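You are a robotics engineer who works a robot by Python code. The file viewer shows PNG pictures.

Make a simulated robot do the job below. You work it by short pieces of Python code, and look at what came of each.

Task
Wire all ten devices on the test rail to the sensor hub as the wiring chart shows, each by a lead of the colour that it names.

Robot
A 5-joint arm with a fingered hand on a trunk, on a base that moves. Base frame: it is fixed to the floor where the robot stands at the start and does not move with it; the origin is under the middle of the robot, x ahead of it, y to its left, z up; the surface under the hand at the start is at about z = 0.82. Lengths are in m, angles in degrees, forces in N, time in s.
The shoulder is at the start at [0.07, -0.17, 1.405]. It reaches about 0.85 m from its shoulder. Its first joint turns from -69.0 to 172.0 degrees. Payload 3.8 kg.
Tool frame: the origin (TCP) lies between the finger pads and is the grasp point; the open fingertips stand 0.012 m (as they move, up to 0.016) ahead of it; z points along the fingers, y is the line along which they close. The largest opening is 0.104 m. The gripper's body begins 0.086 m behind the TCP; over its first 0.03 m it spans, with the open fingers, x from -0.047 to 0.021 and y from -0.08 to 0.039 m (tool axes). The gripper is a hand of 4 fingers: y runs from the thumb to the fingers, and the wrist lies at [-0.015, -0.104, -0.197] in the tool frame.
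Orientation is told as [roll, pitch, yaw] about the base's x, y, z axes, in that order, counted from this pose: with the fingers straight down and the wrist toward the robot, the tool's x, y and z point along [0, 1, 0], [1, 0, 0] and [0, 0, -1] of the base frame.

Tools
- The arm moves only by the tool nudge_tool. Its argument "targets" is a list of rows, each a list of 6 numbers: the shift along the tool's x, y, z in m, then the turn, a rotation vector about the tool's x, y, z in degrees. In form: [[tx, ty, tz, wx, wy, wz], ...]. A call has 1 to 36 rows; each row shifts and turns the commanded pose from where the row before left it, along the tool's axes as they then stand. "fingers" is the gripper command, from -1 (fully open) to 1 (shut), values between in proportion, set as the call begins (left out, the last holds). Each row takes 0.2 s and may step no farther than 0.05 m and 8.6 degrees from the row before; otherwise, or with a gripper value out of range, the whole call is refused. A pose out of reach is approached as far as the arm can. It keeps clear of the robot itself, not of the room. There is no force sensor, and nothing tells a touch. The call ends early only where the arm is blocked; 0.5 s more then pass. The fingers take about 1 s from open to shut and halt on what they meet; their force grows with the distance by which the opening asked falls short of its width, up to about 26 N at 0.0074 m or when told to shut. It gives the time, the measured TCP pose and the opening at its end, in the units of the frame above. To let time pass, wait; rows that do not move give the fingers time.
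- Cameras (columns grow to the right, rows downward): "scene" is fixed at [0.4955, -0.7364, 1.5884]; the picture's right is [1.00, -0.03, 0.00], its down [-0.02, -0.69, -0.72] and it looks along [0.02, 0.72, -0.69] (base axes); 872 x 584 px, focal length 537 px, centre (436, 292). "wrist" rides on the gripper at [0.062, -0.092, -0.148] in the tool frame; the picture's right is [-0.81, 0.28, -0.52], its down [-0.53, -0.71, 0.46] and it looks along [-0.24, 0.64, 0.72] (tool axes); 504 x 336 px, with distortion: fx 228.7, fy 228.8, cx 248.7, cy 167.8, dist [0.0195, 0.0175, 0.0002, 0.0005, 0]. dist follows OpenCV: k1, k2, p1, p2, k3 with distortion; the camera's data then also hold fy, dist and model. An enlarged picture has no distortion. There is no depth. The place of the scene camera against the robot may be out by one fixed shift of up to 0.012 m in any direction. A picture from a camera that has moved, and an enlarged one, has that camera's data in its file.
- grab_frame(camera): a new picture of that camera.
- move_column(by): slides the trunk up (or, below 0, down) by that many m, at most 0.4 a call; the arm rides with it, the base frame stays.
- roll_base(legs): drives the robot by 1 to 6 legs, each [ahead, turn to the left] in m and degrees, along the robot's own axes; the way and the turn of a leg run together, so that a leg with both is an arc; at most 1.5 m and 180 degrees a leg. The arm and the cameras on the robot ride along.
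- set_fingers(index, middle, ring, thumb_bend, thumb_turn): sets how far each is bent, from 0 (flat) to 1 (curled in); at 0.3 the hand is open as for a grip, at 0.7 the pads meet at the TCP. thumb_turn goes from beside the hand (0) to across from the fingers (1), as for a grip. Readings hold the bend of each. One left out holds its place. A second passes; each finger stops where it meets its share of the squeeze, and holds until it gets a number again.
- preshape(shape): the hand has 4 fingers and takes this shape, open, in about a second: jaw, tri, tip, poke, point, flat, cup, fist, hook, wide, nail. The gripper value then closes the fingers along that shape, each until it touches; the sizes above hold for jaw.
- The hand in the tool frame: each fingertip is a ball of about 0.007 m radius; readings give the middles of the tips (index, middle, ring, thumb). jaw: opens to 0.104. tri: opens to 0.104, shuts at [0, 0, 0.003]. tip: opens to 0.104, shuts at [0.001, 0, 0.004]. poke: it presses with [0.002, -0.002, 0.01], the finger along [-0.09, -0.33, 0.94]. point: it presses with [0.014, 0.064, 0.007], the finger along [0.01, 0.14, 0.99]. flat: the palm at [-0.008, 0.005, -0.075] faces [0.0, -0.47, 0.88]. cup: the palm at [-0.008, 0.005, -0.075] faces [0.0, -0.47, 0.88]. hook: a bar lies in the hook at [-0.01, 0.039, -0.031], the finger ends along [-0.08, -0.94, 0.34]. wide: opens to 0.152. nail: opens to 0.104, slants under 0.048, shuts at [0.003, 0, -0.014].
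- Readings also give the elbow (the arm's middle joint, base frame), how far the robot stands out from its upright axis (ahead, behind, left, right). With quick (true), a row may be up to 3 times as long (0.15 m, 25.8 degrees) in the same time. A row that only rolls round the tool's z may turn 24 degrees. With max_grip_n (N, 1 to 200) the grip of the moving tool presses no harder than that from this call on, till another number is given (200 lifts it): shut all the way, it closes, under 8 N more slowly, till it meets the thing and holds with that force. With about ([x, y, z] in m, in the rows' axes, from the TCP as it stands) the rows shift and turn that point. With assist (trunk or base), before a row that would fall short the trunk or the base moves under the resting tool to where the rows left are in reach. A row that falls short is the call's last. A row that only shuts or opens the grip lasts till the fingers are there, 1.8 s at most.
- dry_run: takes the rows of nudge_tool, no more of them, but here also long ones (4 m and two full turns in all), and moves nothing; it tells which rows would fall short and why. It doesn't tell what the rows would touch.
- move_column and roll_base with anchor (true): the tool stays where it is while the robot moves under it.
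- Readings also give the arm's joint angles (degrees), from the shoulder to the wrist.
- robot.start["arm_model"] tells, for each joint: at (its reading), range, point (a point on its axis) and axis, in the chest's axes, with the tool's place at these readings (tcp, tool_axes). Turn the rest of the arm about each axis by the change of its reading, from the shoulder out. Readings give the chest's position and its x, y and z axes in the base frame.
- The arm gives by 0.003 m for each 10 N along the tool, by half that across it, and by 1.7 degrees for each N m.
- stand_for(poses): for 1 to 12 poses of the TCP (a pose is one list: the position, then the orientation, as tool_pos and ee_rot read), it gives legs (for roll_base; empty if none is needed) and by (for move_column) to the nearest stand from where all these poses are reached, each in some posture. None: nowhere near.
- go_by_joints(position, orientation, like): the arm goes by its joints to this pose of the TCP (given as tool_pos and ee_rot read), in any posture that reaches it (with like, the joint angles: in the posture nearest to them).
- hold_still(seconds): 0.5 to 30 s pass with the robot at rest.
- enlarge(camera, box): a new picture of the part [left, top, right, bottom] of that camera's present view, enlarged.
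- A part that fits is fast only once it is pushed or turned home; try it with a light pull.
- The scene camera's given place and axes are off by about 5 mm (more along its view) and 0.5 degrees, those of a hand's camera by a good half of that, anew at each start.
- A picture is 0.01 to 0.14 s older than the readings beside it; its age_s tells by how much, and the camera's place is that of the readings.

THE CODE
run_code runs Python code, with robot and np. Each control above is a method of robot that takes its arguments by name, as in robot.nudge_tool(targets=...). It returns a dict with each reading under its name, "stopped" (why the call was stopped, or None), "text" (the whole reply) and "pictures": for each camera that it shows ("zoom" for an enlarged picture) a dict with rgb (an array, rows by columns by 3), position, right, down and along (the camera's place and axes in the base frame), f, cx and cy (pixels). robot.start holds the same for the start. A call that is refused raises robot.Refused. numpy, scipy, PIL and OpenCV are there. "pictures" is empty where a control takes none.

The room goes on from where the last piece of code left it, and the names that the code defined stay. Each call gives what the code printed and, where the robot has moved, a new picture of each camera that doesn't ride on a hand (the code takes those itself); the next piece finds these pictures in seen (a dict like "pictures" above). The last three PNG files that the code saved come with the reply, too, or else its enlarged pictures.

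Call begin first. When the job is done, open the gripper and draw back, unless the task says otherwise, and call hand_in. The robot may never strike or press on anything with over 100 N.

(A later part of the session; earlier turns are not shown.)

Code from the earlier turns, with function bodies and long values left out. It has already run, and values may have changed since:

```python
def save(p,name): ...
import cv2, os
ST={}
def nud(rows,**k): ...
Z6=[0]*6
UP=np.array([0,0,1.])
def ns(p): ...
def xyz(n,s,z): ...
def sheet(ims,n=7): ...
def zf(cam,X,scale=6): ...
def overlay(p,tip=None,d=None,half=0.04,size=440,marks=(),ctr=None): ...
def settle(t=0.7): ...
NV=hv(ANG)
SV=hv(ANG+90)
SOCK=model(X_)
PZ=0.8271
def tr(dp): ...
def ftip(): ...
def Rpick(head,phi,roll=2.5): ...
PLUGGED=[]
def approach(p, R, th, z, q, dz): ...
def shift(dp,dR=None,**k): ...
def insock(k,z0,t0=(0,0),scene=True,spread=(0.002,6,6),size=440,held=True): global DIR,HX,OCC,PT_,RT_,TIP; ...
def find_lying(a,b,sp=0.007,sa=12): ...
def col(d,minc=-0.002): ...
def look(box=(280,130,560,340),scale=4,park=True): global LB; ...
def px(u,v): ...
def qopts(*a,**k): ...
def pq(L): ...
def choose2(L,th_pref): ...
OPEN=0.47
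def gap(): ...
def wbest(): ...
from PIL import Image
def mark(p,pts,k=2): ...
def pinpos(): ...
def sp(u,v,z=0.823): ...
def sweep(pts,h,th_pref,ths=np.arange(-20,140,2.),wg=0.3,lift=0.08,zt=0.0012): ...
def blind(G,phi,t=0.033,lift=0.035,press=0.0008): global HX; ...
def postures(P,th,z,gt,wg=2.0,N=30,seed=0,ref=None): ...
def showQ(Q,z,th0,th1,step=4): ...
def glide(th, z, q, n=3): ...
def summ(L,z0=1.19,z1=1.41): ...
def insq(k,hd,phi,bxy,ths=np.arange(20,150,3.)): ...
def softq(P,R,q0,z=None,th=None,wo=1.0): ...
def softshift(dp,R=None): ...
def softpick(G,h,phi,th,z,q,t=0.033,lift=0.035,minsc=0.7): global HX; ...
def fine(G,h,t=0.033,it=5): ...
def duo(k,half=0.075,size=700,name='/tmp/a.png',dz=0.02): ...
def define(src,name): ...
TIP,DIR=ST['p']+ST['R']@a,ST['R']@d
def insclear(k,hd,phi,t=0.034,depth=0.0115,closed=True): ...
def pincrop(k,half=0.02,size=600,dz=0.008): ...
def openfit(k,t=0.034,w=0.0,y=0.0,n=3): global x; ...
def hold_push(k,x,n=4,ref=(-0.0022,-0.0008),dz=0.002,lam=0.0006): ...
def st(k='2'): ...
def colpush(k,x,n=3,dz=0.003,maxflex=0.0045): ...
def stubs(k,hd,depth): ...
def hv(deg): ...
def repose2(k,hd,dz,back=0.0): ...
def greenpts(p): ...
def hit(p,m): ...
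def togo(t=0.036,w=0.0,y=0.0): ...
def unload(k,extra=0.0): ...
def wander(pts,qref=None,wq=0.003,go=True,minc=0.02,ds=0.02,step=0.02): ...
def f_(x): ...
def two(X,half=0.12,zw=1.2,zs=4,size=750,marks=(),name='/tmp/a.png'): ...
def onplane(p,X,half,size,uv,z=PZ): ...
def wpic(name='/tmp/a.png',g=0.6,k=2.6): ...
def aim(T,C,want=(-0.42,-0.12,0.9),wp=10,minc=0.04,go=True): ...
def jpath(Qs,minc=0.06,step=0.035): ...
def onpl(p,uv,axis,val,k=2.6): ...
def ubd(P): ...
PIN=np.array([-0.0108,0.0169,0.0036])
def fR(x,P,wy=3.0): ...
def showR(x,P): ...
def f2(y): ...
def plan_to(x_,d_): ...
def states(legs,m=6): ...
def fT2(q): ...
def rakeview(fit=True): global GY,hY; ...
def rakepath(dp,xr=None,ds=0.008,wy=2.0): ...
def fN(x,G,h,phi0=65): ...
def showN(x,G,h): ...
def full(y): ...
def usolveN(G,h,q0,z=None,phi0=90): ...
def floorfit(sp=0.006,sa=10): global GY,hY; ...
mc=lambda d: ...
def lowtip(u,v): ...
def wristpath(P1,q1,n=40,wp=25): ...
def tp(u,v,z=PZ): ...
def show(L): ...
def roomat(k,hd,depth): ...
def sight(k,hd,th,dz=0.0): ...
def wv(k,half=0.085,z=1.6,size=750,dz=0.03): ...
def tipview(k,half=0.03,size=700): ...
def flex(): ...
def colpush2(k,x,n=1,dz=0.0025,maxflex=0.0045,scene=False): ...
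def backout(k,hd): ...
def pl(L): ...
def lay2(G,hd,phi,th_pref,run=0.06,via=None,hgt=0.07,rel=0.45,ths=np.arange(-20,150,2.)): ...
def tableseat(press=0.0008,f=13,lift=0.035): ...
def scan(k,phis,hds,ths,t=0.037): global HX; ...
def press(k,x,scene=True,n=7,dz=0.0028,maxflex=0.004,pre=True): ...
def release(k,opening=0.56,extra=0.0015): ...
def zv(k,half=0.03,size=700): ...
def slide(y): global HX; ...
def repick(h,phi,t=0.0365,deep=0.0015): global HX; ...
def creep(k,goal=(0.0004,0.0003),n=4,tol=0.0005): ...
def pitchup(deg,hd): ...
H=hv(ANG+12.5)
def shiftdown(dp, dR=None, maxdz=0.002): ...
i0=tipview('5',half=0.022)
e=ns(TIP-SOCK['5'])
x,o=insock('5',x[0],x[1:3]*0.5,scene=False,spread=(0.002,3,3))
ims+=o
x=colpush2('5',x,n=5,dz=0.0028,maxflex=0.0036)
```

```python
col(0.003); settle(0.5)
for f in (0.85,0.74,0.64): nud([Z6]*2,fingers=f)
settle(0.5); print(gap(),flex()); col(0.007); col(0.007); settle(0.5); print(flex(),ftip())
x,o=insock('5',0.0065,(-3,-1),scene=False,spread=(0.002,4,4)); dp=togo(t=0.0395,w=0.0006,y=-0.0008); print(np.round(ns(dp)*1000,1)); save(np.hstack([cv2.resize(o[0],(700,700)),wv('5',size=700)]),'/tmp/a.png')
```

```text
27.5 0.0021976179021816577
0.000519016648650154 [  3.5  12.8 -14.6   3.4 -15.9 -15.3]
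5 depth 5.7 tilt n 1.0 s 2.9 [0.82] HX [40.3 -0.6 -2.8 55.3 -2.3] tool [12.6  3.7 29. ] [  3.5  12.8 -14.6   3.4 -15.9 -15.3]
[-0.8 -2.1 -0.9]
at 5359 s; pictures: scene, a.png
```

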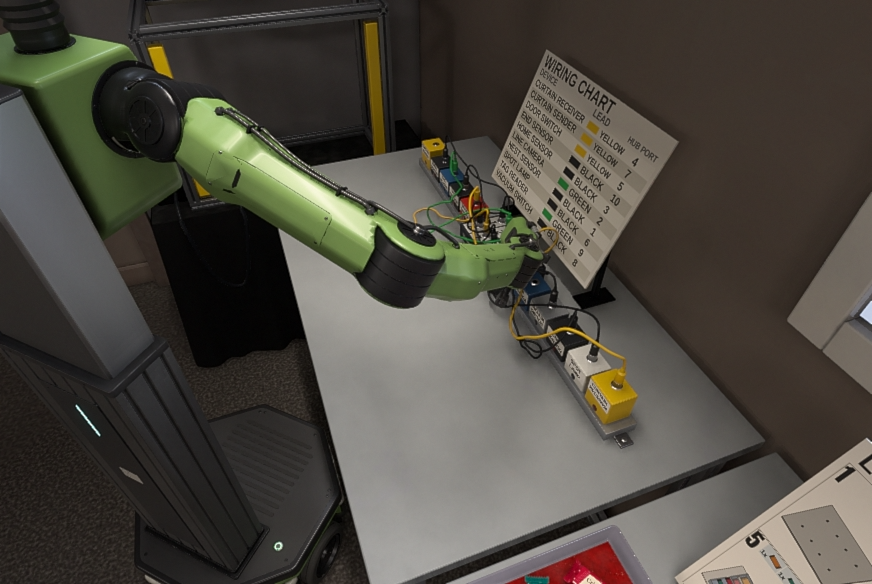

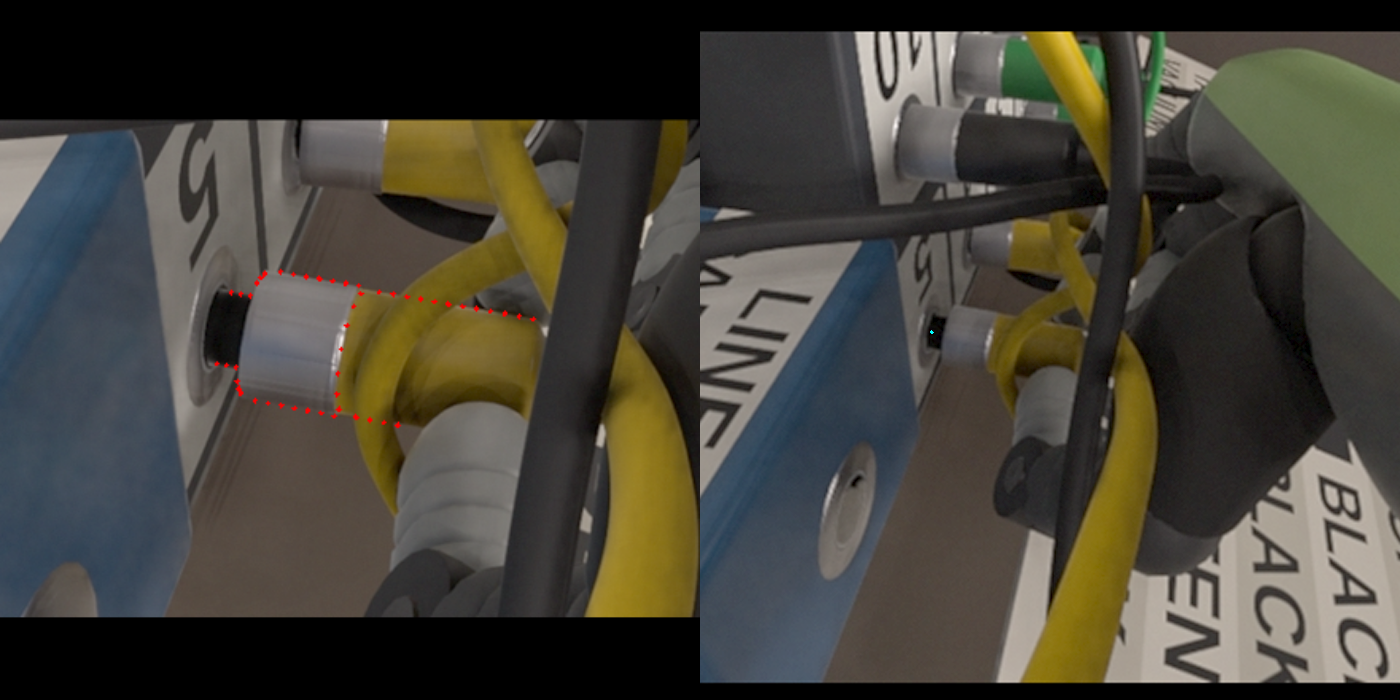

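```python
col(-0.001); nud([Z6],fingers=1,max_grip_n=8); settle(0.5); nud([Z6],fingers=1,max_grip_n=200); settle(0.5)
x,o=insock('5',x[0],x[1:3],scene=False,spread=(0.001,3,3)); print(gap(),wbest()); assert gap()>20 and abs(wbest())<3.2 and ftip()[0]<7
x=colpush2('5',x,n=5,dz=0.0028,maxflex=0.004); save(np.hstack([zv('5',half=0.025),wv('5',size=700)]),'/tmp/a.png')
```

```text
5 depth 6.4 tilt n -3.2 s -0.3 [0.73] HX [40.3  2.2 -1.  60.  -4.7] tool [12.8  3.4 28.3] [  3.   11.3 -13.6   2.6 -13.3 -14.6]
24.6 2.1
5 depth 6.4 tilt n -3.0 s -0.7 [0.72] HX [39.9  2.2 -0.6 59.8 -5.1] tool [12.8  3.3 27.9] [  3.   11.3 -13.6   2.3 -12.6 -14.5]
   chest z 1.2676 flex 0.0015 gap 23.9 w 2.2
5 depth 6.6 tilt n -3.0 s -1.5 [0.72] HX [39.   1.9 -0.6 60.  -5.8] tool [13.1  3.9 26.8] [  3.   11.3 -13.6   2.  -12.4 -15.9]
   chest z 1.2620 flex 0.0023 gap 23.7 w 2.0
5 depth 7.0 tilt n -3.1 s -2.4 [0.72] HX [38.2  2.1 -0.5 60.2 -6.7] tool [12.8  4.3 25.4] [  3.   11.3 -13.6   1.1 -12.8 -16.8]
   chest z 1.2614 flex 0.0029 gap 24.1 w 1.8
5 depth 7.0 tilt n -3.1 s -3.1 [0.69] HX [37.5  2.2 -0.3 60.5 -7.4] tool [12.8  4.5 24.8] [  3.   11.3 -13.6   0.4 -12.8 -16. ]
   chest z 1.2571 flex 0.0036 gap 24.1 w 1.6
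5 depth 7.2 tilt n -2.9 s -2.8 [0.71] HX [36.4  2.  -0.5 60.3 -7.3] tool [12.7  4.6 23.5] [  2.6  11.2 -12.7  -0.8 -13.  -15.8]
   chest z 1.2557 flex 0.0042 gap 24.2 w 1.4
at 5368 s; pictures: scene, b.png, a.png
```

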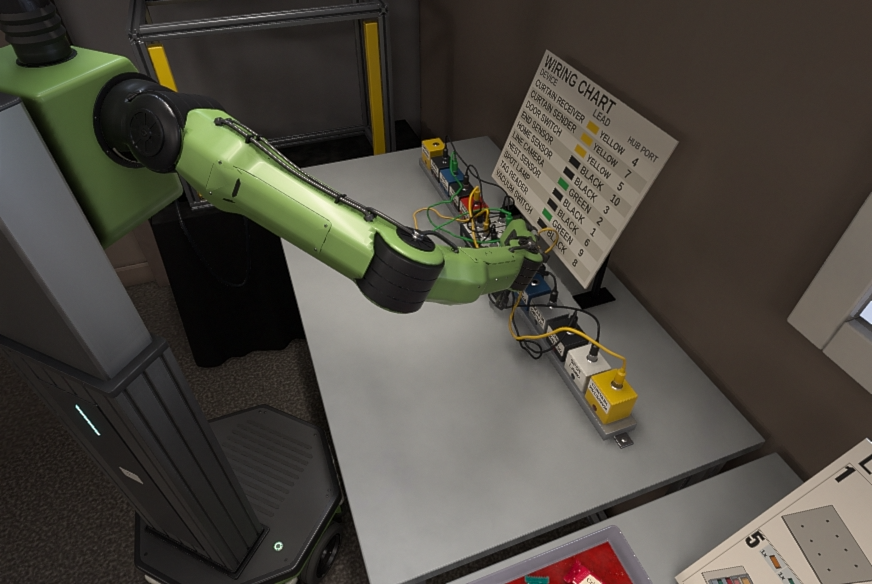

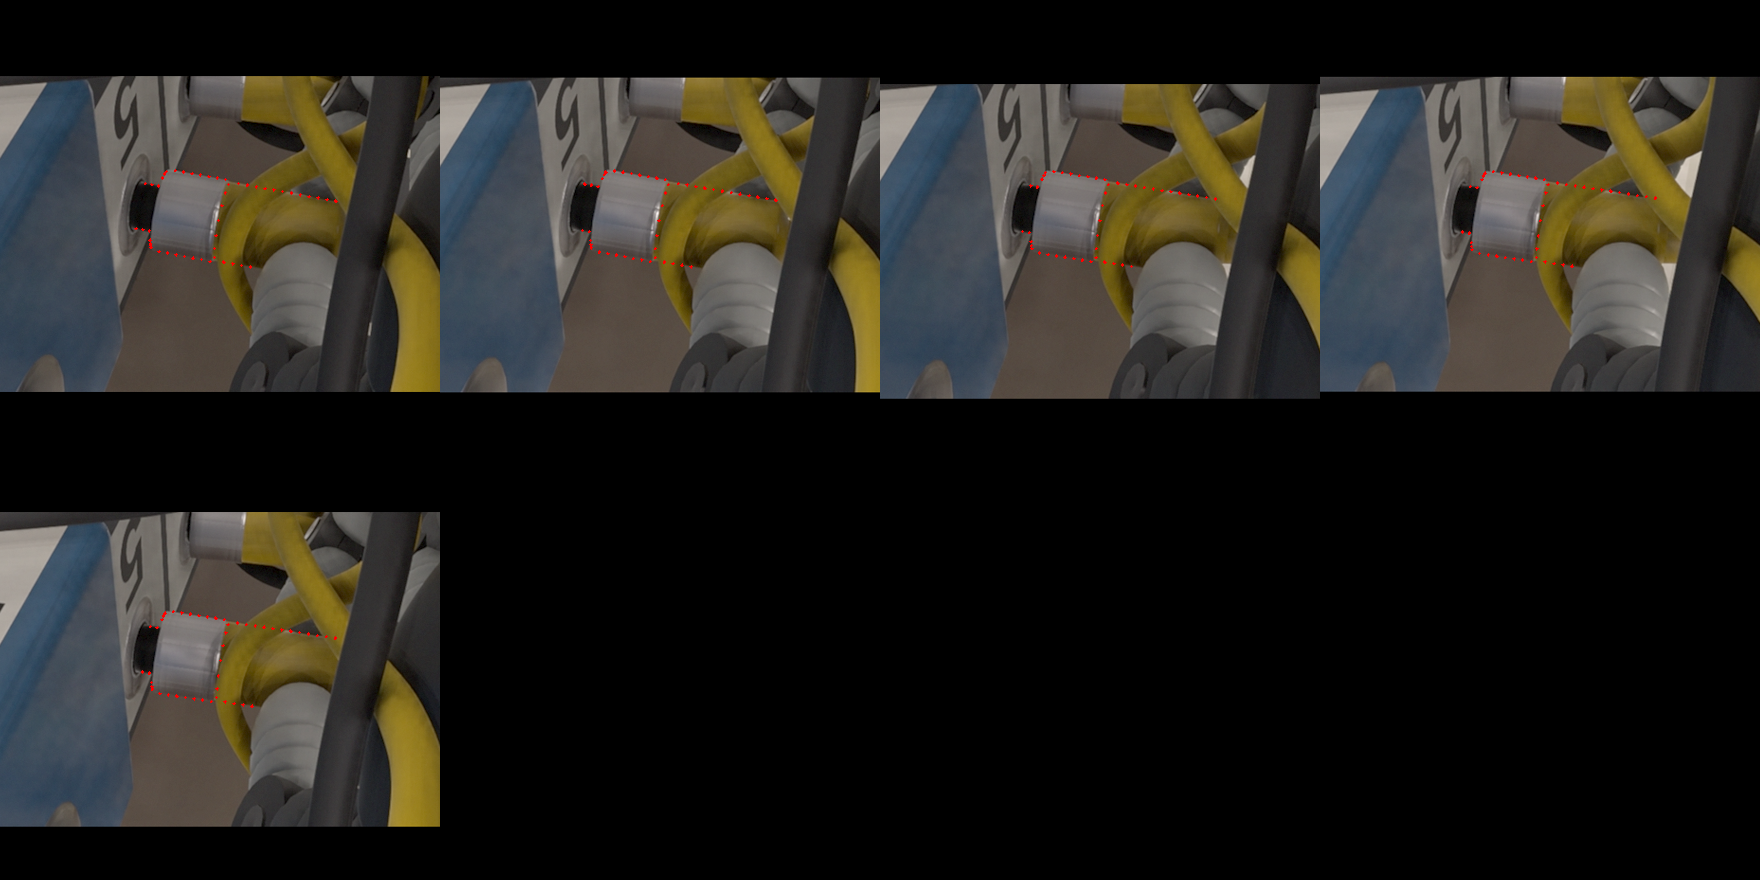

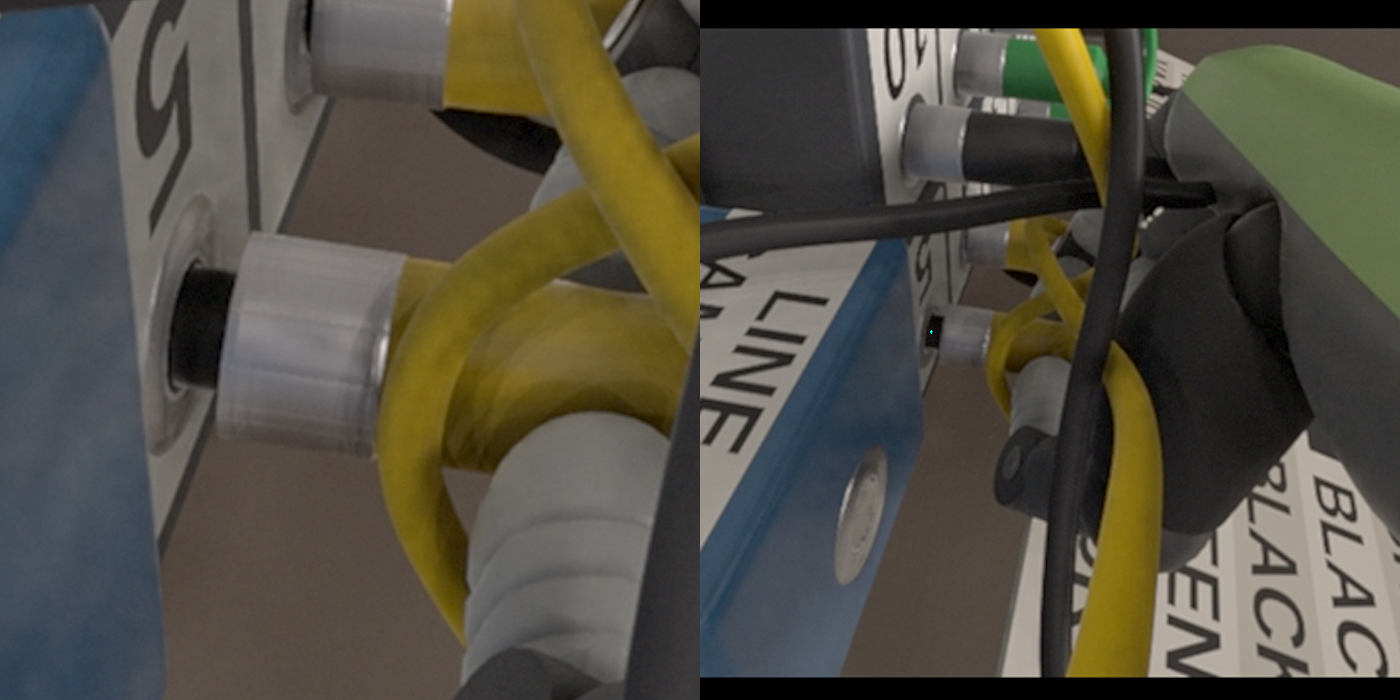

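```python
tr(-SV*0.0016-NV*0.0016); settle(0.5); x,o=insock('5',x[0],(-1,-1),scene=False,spread=(0.002,3,3)); print(flex())
if x[0]<0.0098: x=colpush2('5',x,n=2,dz=0.0025,maxflex=0.0047)
save(np.hstack([zv('5',half=0.025),wv('5',size=700)]),'/tmp/a.png')
```

```text
5 depth 7.6 tilt n -4.0 s -4.3 [0.7] HX [36.1  3.   0.3 61.6 -8.5] tool [12.4  4.4 22.9] [  2.6  11.2 -12.7  -0.6 -11.8 -15.5]
0.004177755472179286
5 depth 11.3 tilt n -3.7 s -3.8 [0.52] HX [36.5  3.2  0.5 61.1 -8.2] tool [11.8  3.7 19.6] [  2.6  11.2 -12.7  -0.6 -11.8 -15.5]
   chest z 1.2528 flex 0.0038 gap 23.0 w 2.2
at 5370 s; pictures: scene, b.png, a.png
```

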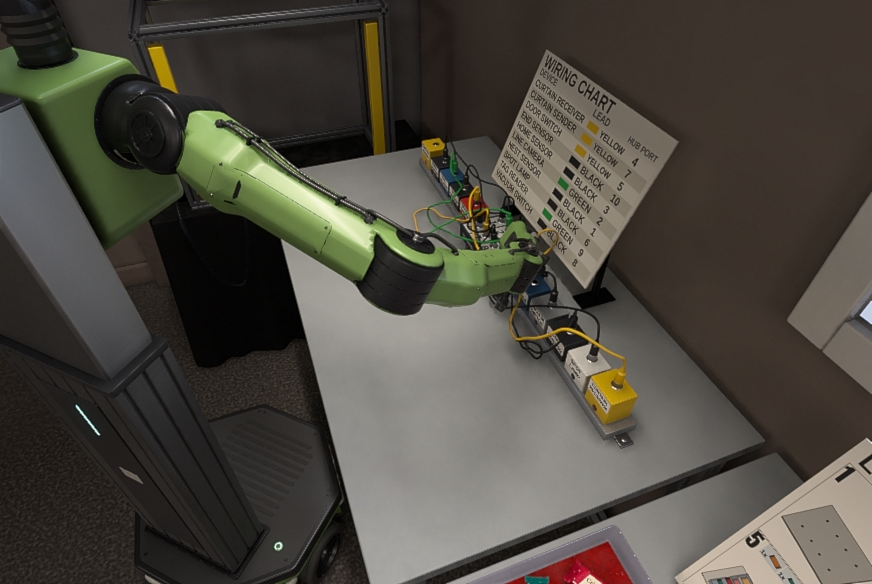

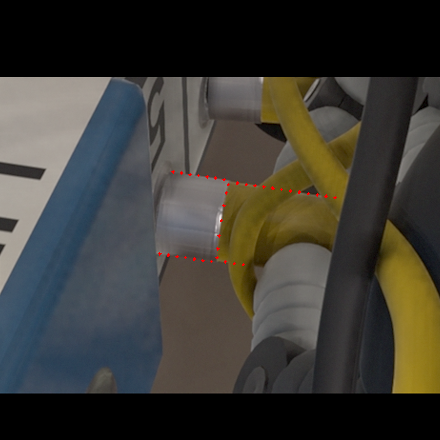

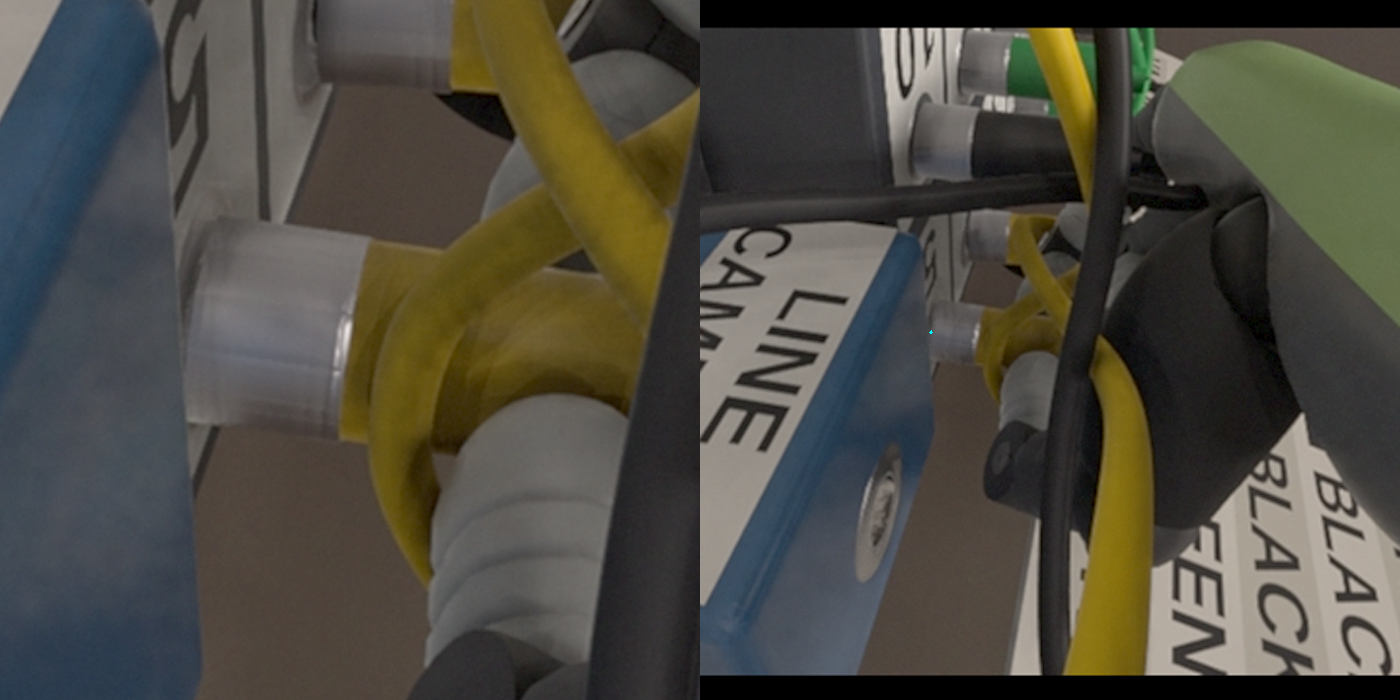

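```python
col(0.005); settle(0.5)
for f in (0.85,0.72): nud([Z6]*2,fingers=f)
settle(0.5); print(gap(),flex()); col(0.006); settle(0.5); print(flex()); i0=zv('5',half=0.04,size=600)
shift(-H*0.005+UP*0.003); shift(-H*0.005+UP*0.003-SV*0.003); settle(0.5); print(flex(),ftip()); i1=zv('5',half=0.04,size=600)
shift(-H*0.004+UP*0.008-SV*0.004); settle(0.5); print(flex(),ftip()); save(np.hstack([i0,i1,zv('5',half=0.04,size=600)]),'/tmp/b.png'); save(wv('5'),'/tmp/a.png')
```

```text
30.2 0.0019039018128617178
0.001024185980999907
0.00037928234517284364 [  2.4  15.  -13.7   1.7 -14.8 -14.6]
0.00031462439905847415 [  3.7  15.6 -13.3   3.  -15.1 -14.5]
at 5381 s; pictures: scene, b.png, a.png
```

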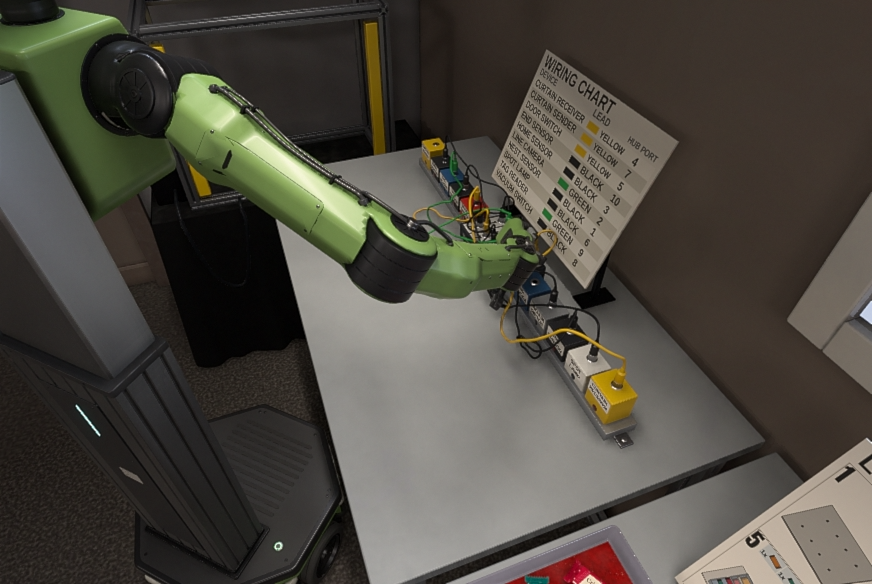

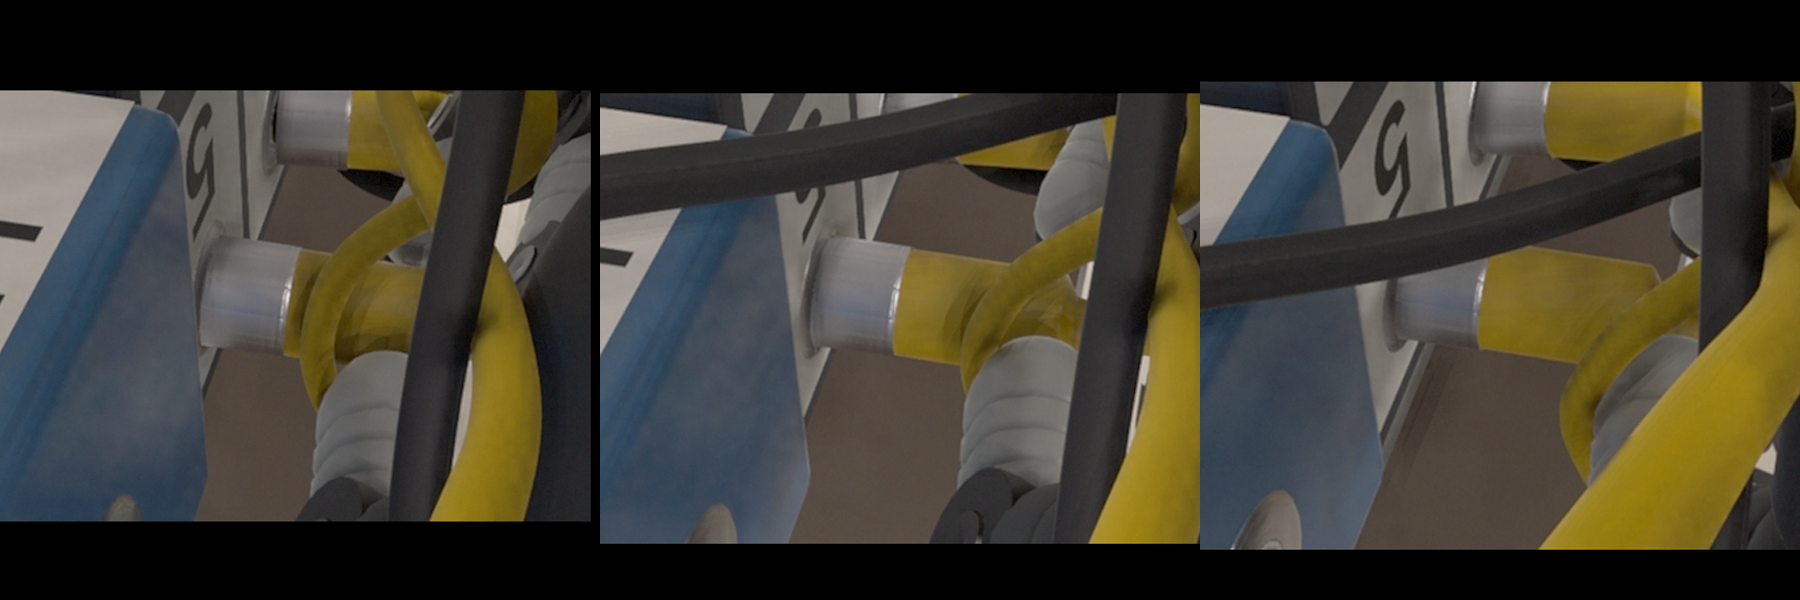

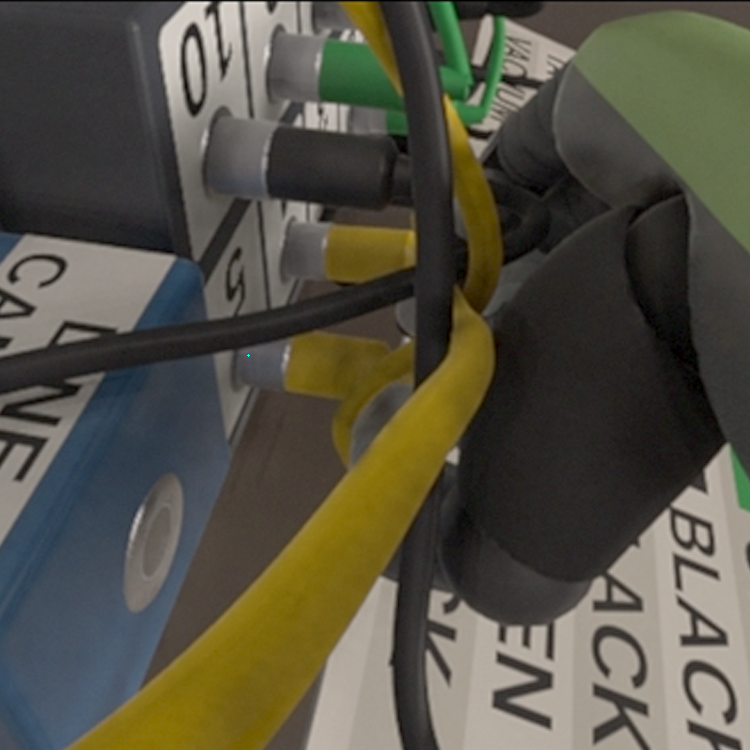

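```python
if '5' not in PLUGGED: PLUGGED.append('5')
col(0.015); settle(0.5); print(flex()); col(0.02); settle(0.5); print(flex())
look((450,190,650,400),5,park=False); Image.open('/tmp/a.png').save('/tmp/b.png'); wpic()
```

```text
0.00042359043919803965
0.0004041807158538877
at 5384 s; pictures: scene, b.png, a.png
```

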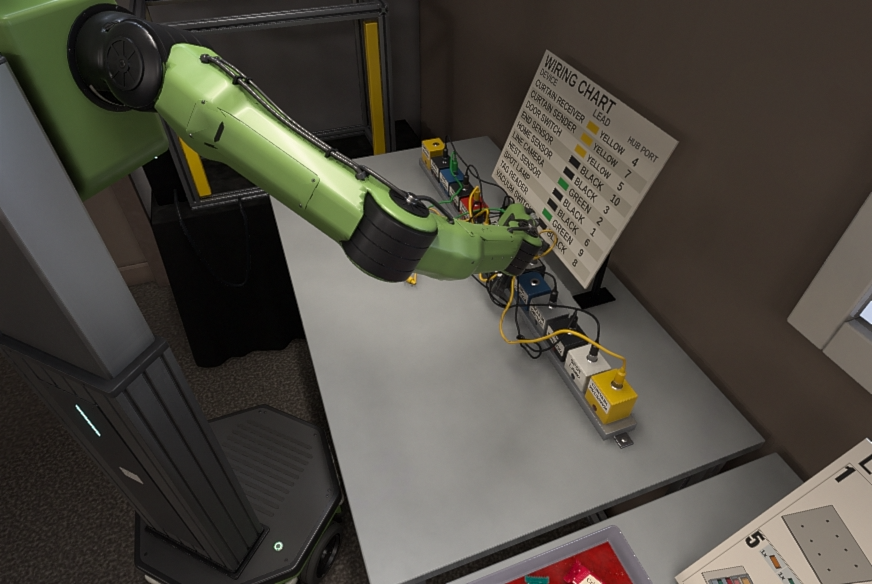

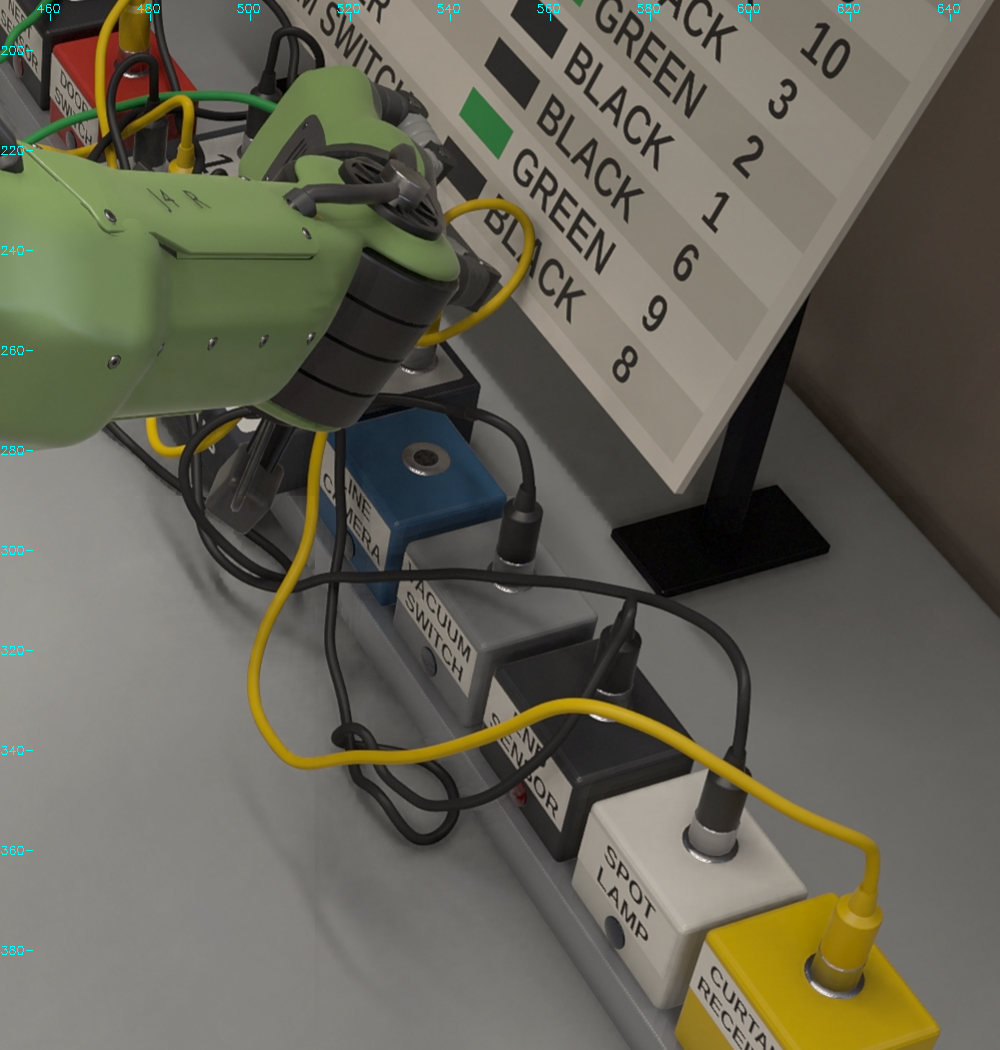

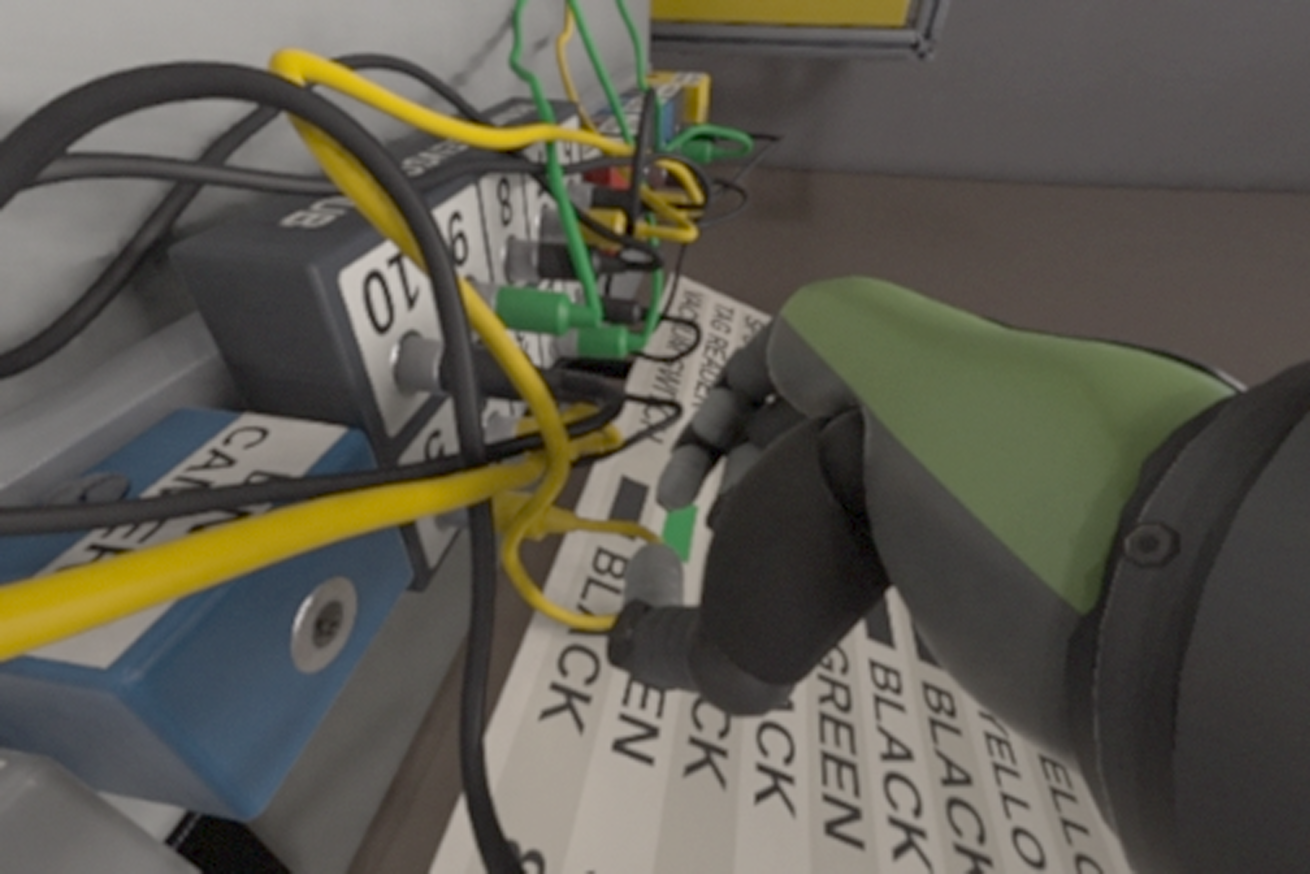

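```python
col(0.03); settle(0.5); col(min(0.07,1.483-ST['cp'][2])); nud([Z6],fingers=OPEN); look((290,130,680,480),3.5); Image.open('/tmp/a.png').save('/tmp/b.png')
ims=[overlay(zf('scene',SOCK[k]+UP*0.015,6),ctr=SOCK[k]+UP*0.015,half=0.03,size=440,marks=[SOCK[k]]) for k in ('2','3','4','5')]; save(sheet(ims,4),'/tmp/a.png')
```

```text
at 5394 s; pictures: scene, b.png, a.png
```

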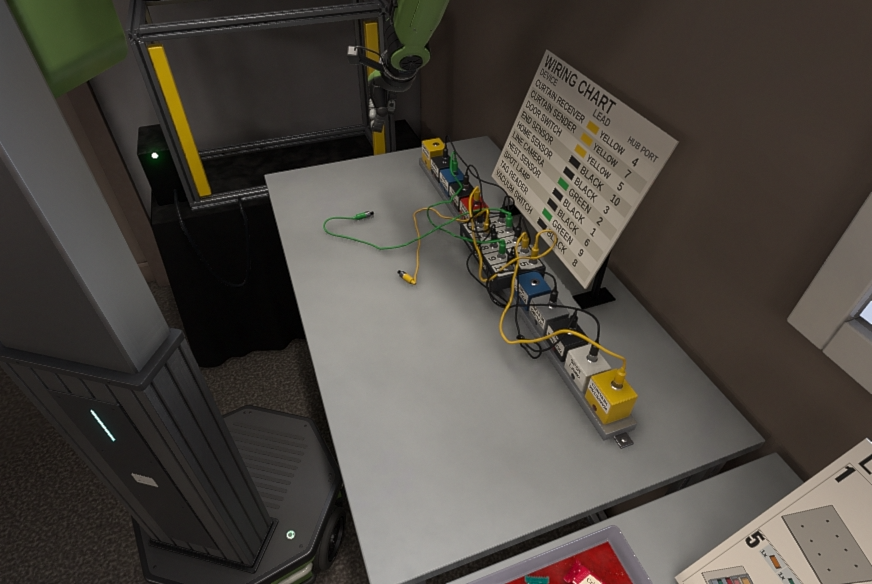

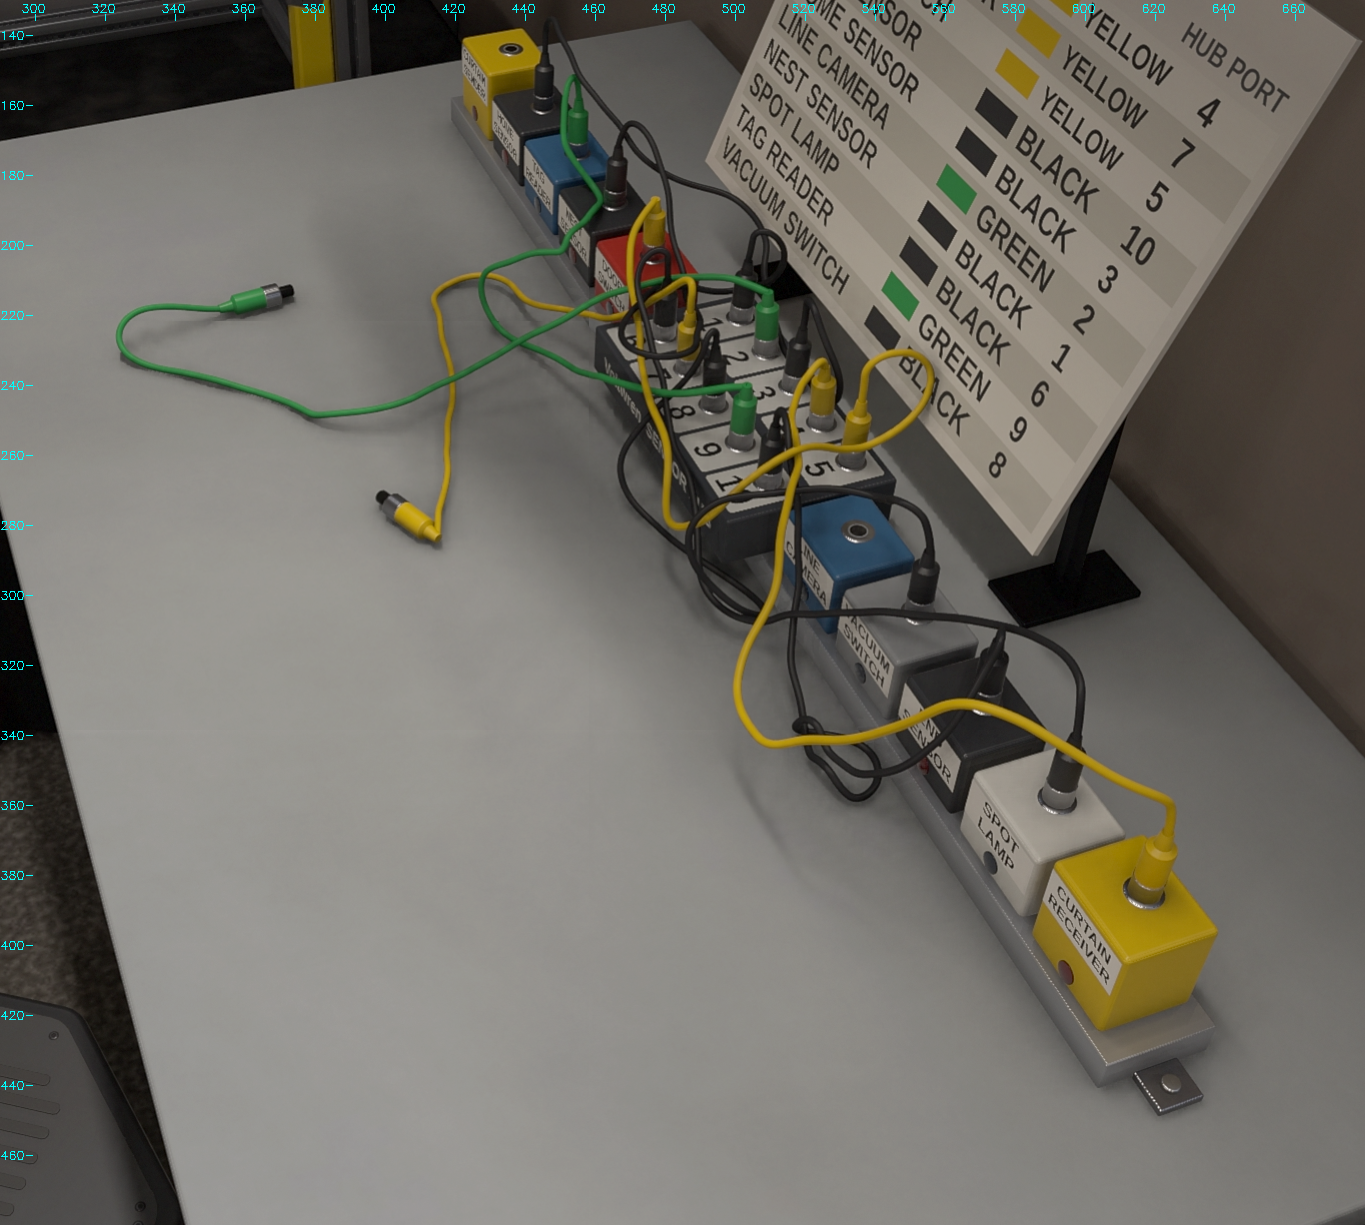

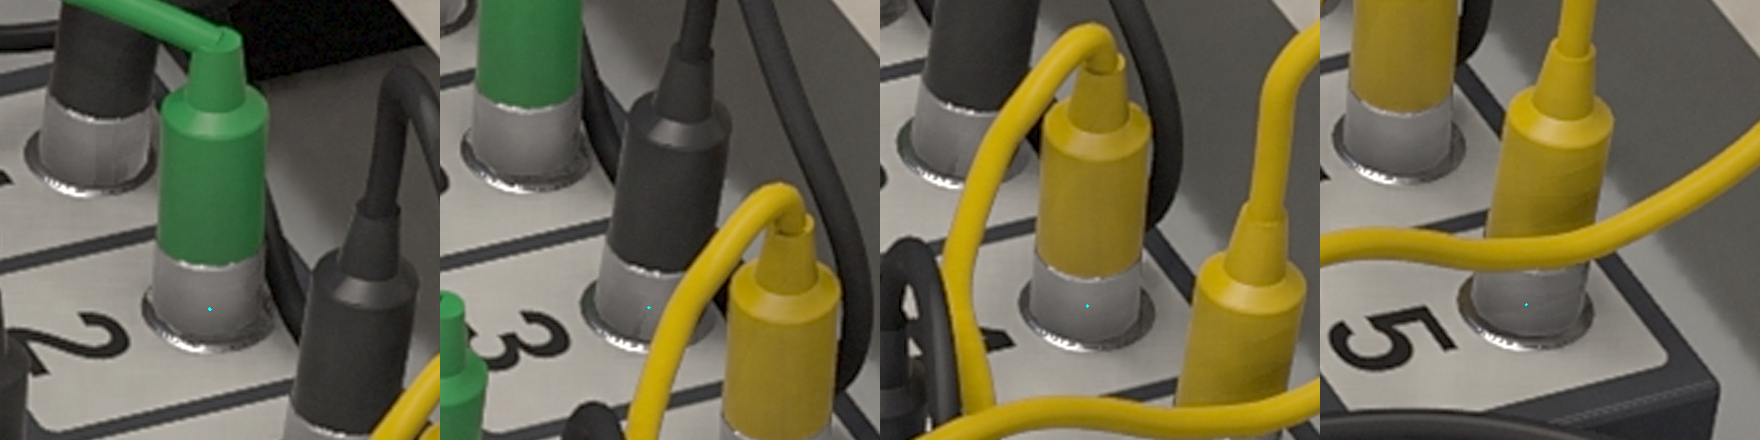

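```python
GG,hG,o=find_lying(px(294,291),px(218,307)); save(o[0],'/tmp/a.png')
for phi in (55,62,70,90,110,-55,-70,-90,-110): print(phi,pl(qopts(GG,hG,phi,np.arange(-40,150,4.))))
for h_ in (45,60,75,90,105): print(h_,[(phi,pl(qopts(xyz(0.43,0.27,PZ),h_,phi,np.arange(60,150,6.)))[:3]) for phi in (56,70,90)])
```

```text
plug [0.4337 0.2106 0.8271] head 24.3 [1.97]
55 []
62 []
70 []
90 []
110 [(84, 1.39, 1.0, 9)]
-55 [(92, 1.34, 0.9, 37), (96, 1.18, 1.2, 9), (96, 1.26, 0.9, 21)]
-70 [(92, 1.19, 2.4, 14), (96, 1.22, 2.3, 14), (100, 1.25, 2.0, 15), (104, 1.3, 1.5, 18), (108, 1.36, 1.1, 22)]
-90 [(88, 1.19, 2.1, 14), (92, 1.22, 2.3, 12), (96, 1.24, 2.4, 10), (100, 1.27, 2.4, 9), (104, 1.29, 2.4, 9), (108, 1.32, 2.4, 9), (112, 1.34, 2.3, 9), (116, 1.37, 2.2, 10), (120, 1.39, 2.2, 12), (124, 1.42, 2.1, 14)]
-110 [(92, 1.2, 2.1, 13), (96, 1.22, 2.3, 10), (100, 1.25, 2.4, 9), (104, 1.27, 2.5, 8), (108, 1.29, 2.6, 7), (112, 1.31, 2.6, 7), (116, 1.33, 2.7, 7), (120, 1.35, 2.7, 7), (124, 1.36, 2.7, 8), (128, 1.38, 2.7, 9), (132, 1.39, 2.8, 10), (136, 1.4, 2.9, 12), (140, 1.41, 3.1, 15)]
45 [(56, []), (70, [(114, 1.38, 1.4, 10)]), (90, [])]
60 [(56, []), (70, [(114, 1.34, 1.6, 11), (120, 1.42, 2.0, 13)]), (90, [(108, 1.4, 1.2, 14)])]
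75 [(56, [(114, 1.23, 2.4, 9), (144, 1.4, 3.2, 6)]), (70, [(108, 1.25, 1.6, 4), (114, 1.32, 2.1, 18), (120, 1.38, 2.4, 19)]), (90, [(108, 1.35, 1.2, 10)])]
90 [(56, [(108, 1.19, 3.2, 14), (114, 1.23, 3.5, 6)]), (70, [(102, 1.2, 1.7, 6), (108, 1.27, 2.4, 19), (114, 1.32, 2.9, 28)]), (90, [(108, 1.33, 1.5, 14), (114, 1.42, 1.9, 29)])]
105 [(56, []), (70, [(96, 1.19, 2.1, 16), (102, 1.25, 3.1, 24), (108, 1.29, 4.0, 29)]), (90, [(102, 1.25, 1.4, 7), (108, 1.34, 2.0, 22), (114, 1.4, 2.4, 34)])]
at 5394 s; pictures: a.png
```

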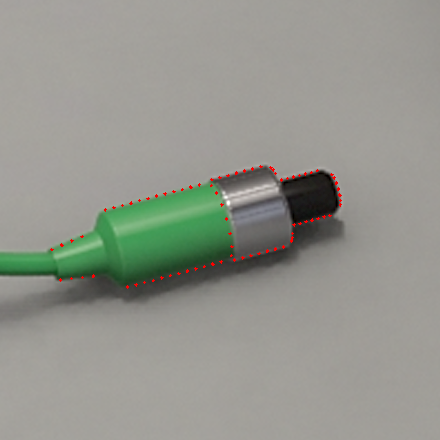

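```python
for phi in (98,104,110,116,122,128): L=qopts(GG,hG,phi,np.arange(60,110,2.)); print(phi,pl(L),np.round(L[0][2]) if L else '')
for G_,h_ in ((xyz(0.43,0.31,PZ),150),(xyz(0.46,0.30,PZ),140)):
    for phi in (105,118): L=qopts(G_,h_,phi,np.arange(60,150,6.)); print(np.round(ns(G_),2),h_,phi,pl(L),np.round(L[0][2]) if L else '')
    print('   next',pl(qopts(G_,h_-15,56,np.arange(60,150,6.))))
```

```text
98 [(90, 1.42, 0.8, 11)] [  25.   15.   45. -104.  142.]
104 [] 
110 [(84, 1.39, 1.0, 9)] [  37.   12.   30. -106.  132.]
116 [] 
122 [] 
128 [] 
[0.43 0.31 0.83] 150 105 [(102, 1.24, 1.8, 22), (108, 1.31, 2.7, 34), (114, 1.36, 3.4, 43), (120, 1.4, 4.0, 43)] [ -2.  34. 111. -93.  43.]
[0.43 0.31 0.83] 150 118 [(108, 1.18, 1.3, 4), (114, 1.27, 2.1, 18), (120, 1.33, 2.6, 28), (126, 1.38, 2.9, 36), (132, 1.41, 3.2, 37)] [  -1.   43.  118. -111.   41.]
   next [(102, 1.18, 1.8, 21)]
[0.46 0.3  0.83] 140 105 [(102, 1.26, 1.7, 21), (108, 1.33, 2.4, 34), (114, 1.39, 3.0, 44)] [ -1.  36. 105. -93.  51.]
[0.46 0.3  0.83] 140 118 [(108, 1.21, 1.4, 6), (114, 1.3, 2.0, 20), (120, 1.36, 2.4, 31), (126, 1.42, 2.8, 41)] [  -2.   43.  109. -108.   49.]
   next [(96, 1.41, 1.1, 49), (102, 1.19, 2.0, 12), (102, 1.32, 1.3, 42)]
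at 5394 s; pictures: none, as the robot has not moved
```

```python
for G_ in (xyz(0.52,0.32,PZ),xyz(0.47,0.33,PZ)):
  for h_ in (65,80,95,110):
    print(np.round(ns(G_),2),h_,[(phi,pl(qopts(G_,h_,phi,np.arange(60,150,6.)))[:3]) for phi in (-70,-90)],'| next',pl(qopts(G_,h_,58,np.arange(80,150,4.)))[:3])
pq(qopts(GG,hG,-70,np.arange(92,108,3.))); pq(qopts(GG,hG,-90,np.arange(88,108,4.)))
```

```text
[0.52 0.32 0.83] 65 [(-70, [(102, 1.19, 2.0, 16), (108, 1.23, 2.3, 14), (114, 1.27, 2.5, 13)]), (-90, [(108, 1.19, 2.2, 8), (114, 1.22, 2.5, 6), (120, 1.24, 2.7, 5)])] | next [(108, 1.22, 1.5, 11), (112, 1.27, 1.9, 19), (116, 1.32, 2.3, 14)]
[0.52 0.32 0.83] 80 [(-70, [(108, 1.21, 2.3, 12), (114, 1.25, 2.5, 10), (120, 1.28, 2.7, 10)]), (-90, [])] | next [(104, 1.21, 2.0, 21), (108, 1.25, 2.4, 28), (112, 1.29, 2.8, 24)]
[0.52 0.32 0.83] 95 [(-70, [(108, 1.19, 2.2, 10), (114, 1.22, 2.5, 8), (120, 1.25, 2.8, 6)]), (-90, [])] | next [(96, 1.19, 2.4, 30), (100, 1.23, 3.2, 37), (104, 1.26, 3.8, 42)]
[0.52 0.32 0.83] 110 [(-70, [(114, 1.2, 2.5, 4)]), (-90, [])] | next [(84, 1.23, 3.0, 45), (88, 1.27, 5.1, 49)]
[0.47 0.33 0.83] 65 [(-70, [(102, 1.19, 2.0, 16), (108, 1.23, 2.3, 14), (114, 1.27, 2.4, 13)]), (-90, [(108, 1.2, 2.2, 9), (114, 1.24, 2.5, 6), (120, 1.26, 2.7, 5)])] | next [(116, 1.27, 1.8, 13), (120, 1.32, 2.1, 9), (124, 1.36, 2.4, 5)]
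[0.47 0.33 0.83] 80 [(-70, [(102, 1.17, 1.9, 16), (108, 1.22, 2.2, 12), (114, 1.26, 2.5, 11)]), (-90, [(108, 1.18, 2.0, 7), (114, 1.22, 2.4, 4)])] | next [(108, 1.19, 1.8, 12), (112, 1.24, 2.3, 20), (116, 1.28, 2.6, 18)]
[0.47 0.33 0.83] 95 [(-70, [(108, 1.2, 2.2, 10), (114, 1.24, 2.4, 8), (120, 1.27, 2.7, 6)]), (-90, [])] | next [(104, 1.2, 2.7, 27), (108, 1.24, 3.3, 32), (112, 1.26, 3.7, 28)]
[0.47 0.33 0.83] 110 [(-70, [(108, 1.18, 2.1, 8), (114, 1.22, 2.4, 5)]), (-90, [])] | next [(96, 1.23, 5.0, 34)]
  th 92 z 1.191 [-52. 106. 127. -40.  75.] m 14 g 2.4
  th 95 z 1.212 [-52.  97. 125. -40.  69.] m 14 g 2.3
  th 98 z 1.236 [-51.  87. 123. -39.  62.] m 14 g 2.1
  th 101 z 1.264 [-50.  78. 119. -37.  54.] m 16 g 1.9
  th 104 z 1.298 [-48.  68. 114. -34.  46.] m 18 g 1.5
  th 107 z 1.340 [-45.  57. 106. -30.  38.] m 21 g 1.2
  th 88 z 1.186 [-52. 114. 116. -10.  93.] m 14 g 2.1
  th 92 z 1.216 [-54. 106. 114. -11.  88.] m 12 g 2.3
  th 96 z 1.243 [-55.  98. 111. -11.  83.] m 10 g 2.4
  th 100 z 1.269 [-56.  91. 108. -10.  79.] m 9 g 2.4
  th 104 z 1.294 [-57.  83. 104.  -8.  75.] m 9 g 2.4
at 5394 s; pictures: none, as the robot has not moved
```

```python
opt=choose2(qopts(GG,hG,-70,np.arange(96,101,1.)),98); pq([opt]); R=Rpick(hG,-70); Gb=GG-0.0025*NV-0.002*SV+0.002*hv(hG)
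nud([Z6],fingers=OPEN); approach(Gb-R@PIN,R,opt[0],opt[1],opt[2],0.019); settle(0.5); print(np.round(ns(pinpos()-Gb)*1000,1))
i0=overlay(zf('wrist',GG,2.2),ctr=GG,half=0.05,size=600,marks=[GG])
blind(Gb,-70,t=0.031,press=0.0015); assert gap()>19
i1=overlay(zf('wrist',pinpos(),2.2),ctr=pinpos(),half=0.05,size=600); i2=overlay(zf('scene',pinpos(),6),ctr=pinpos(),half=0.06,size=600); save(np.hstack([i0,i1,i2]),'/tmp/a.png')
```

```text
th 98 z 1.236 [-51.  87. 123. -39.  62.] m 14 g 2.1
[ 0.2 -0.3 17.7]
gap 26.2 [  4.   12.  -14.7   3.7 -14.2 -15. ]
at 5408 s; pictures: scene, a.png
```

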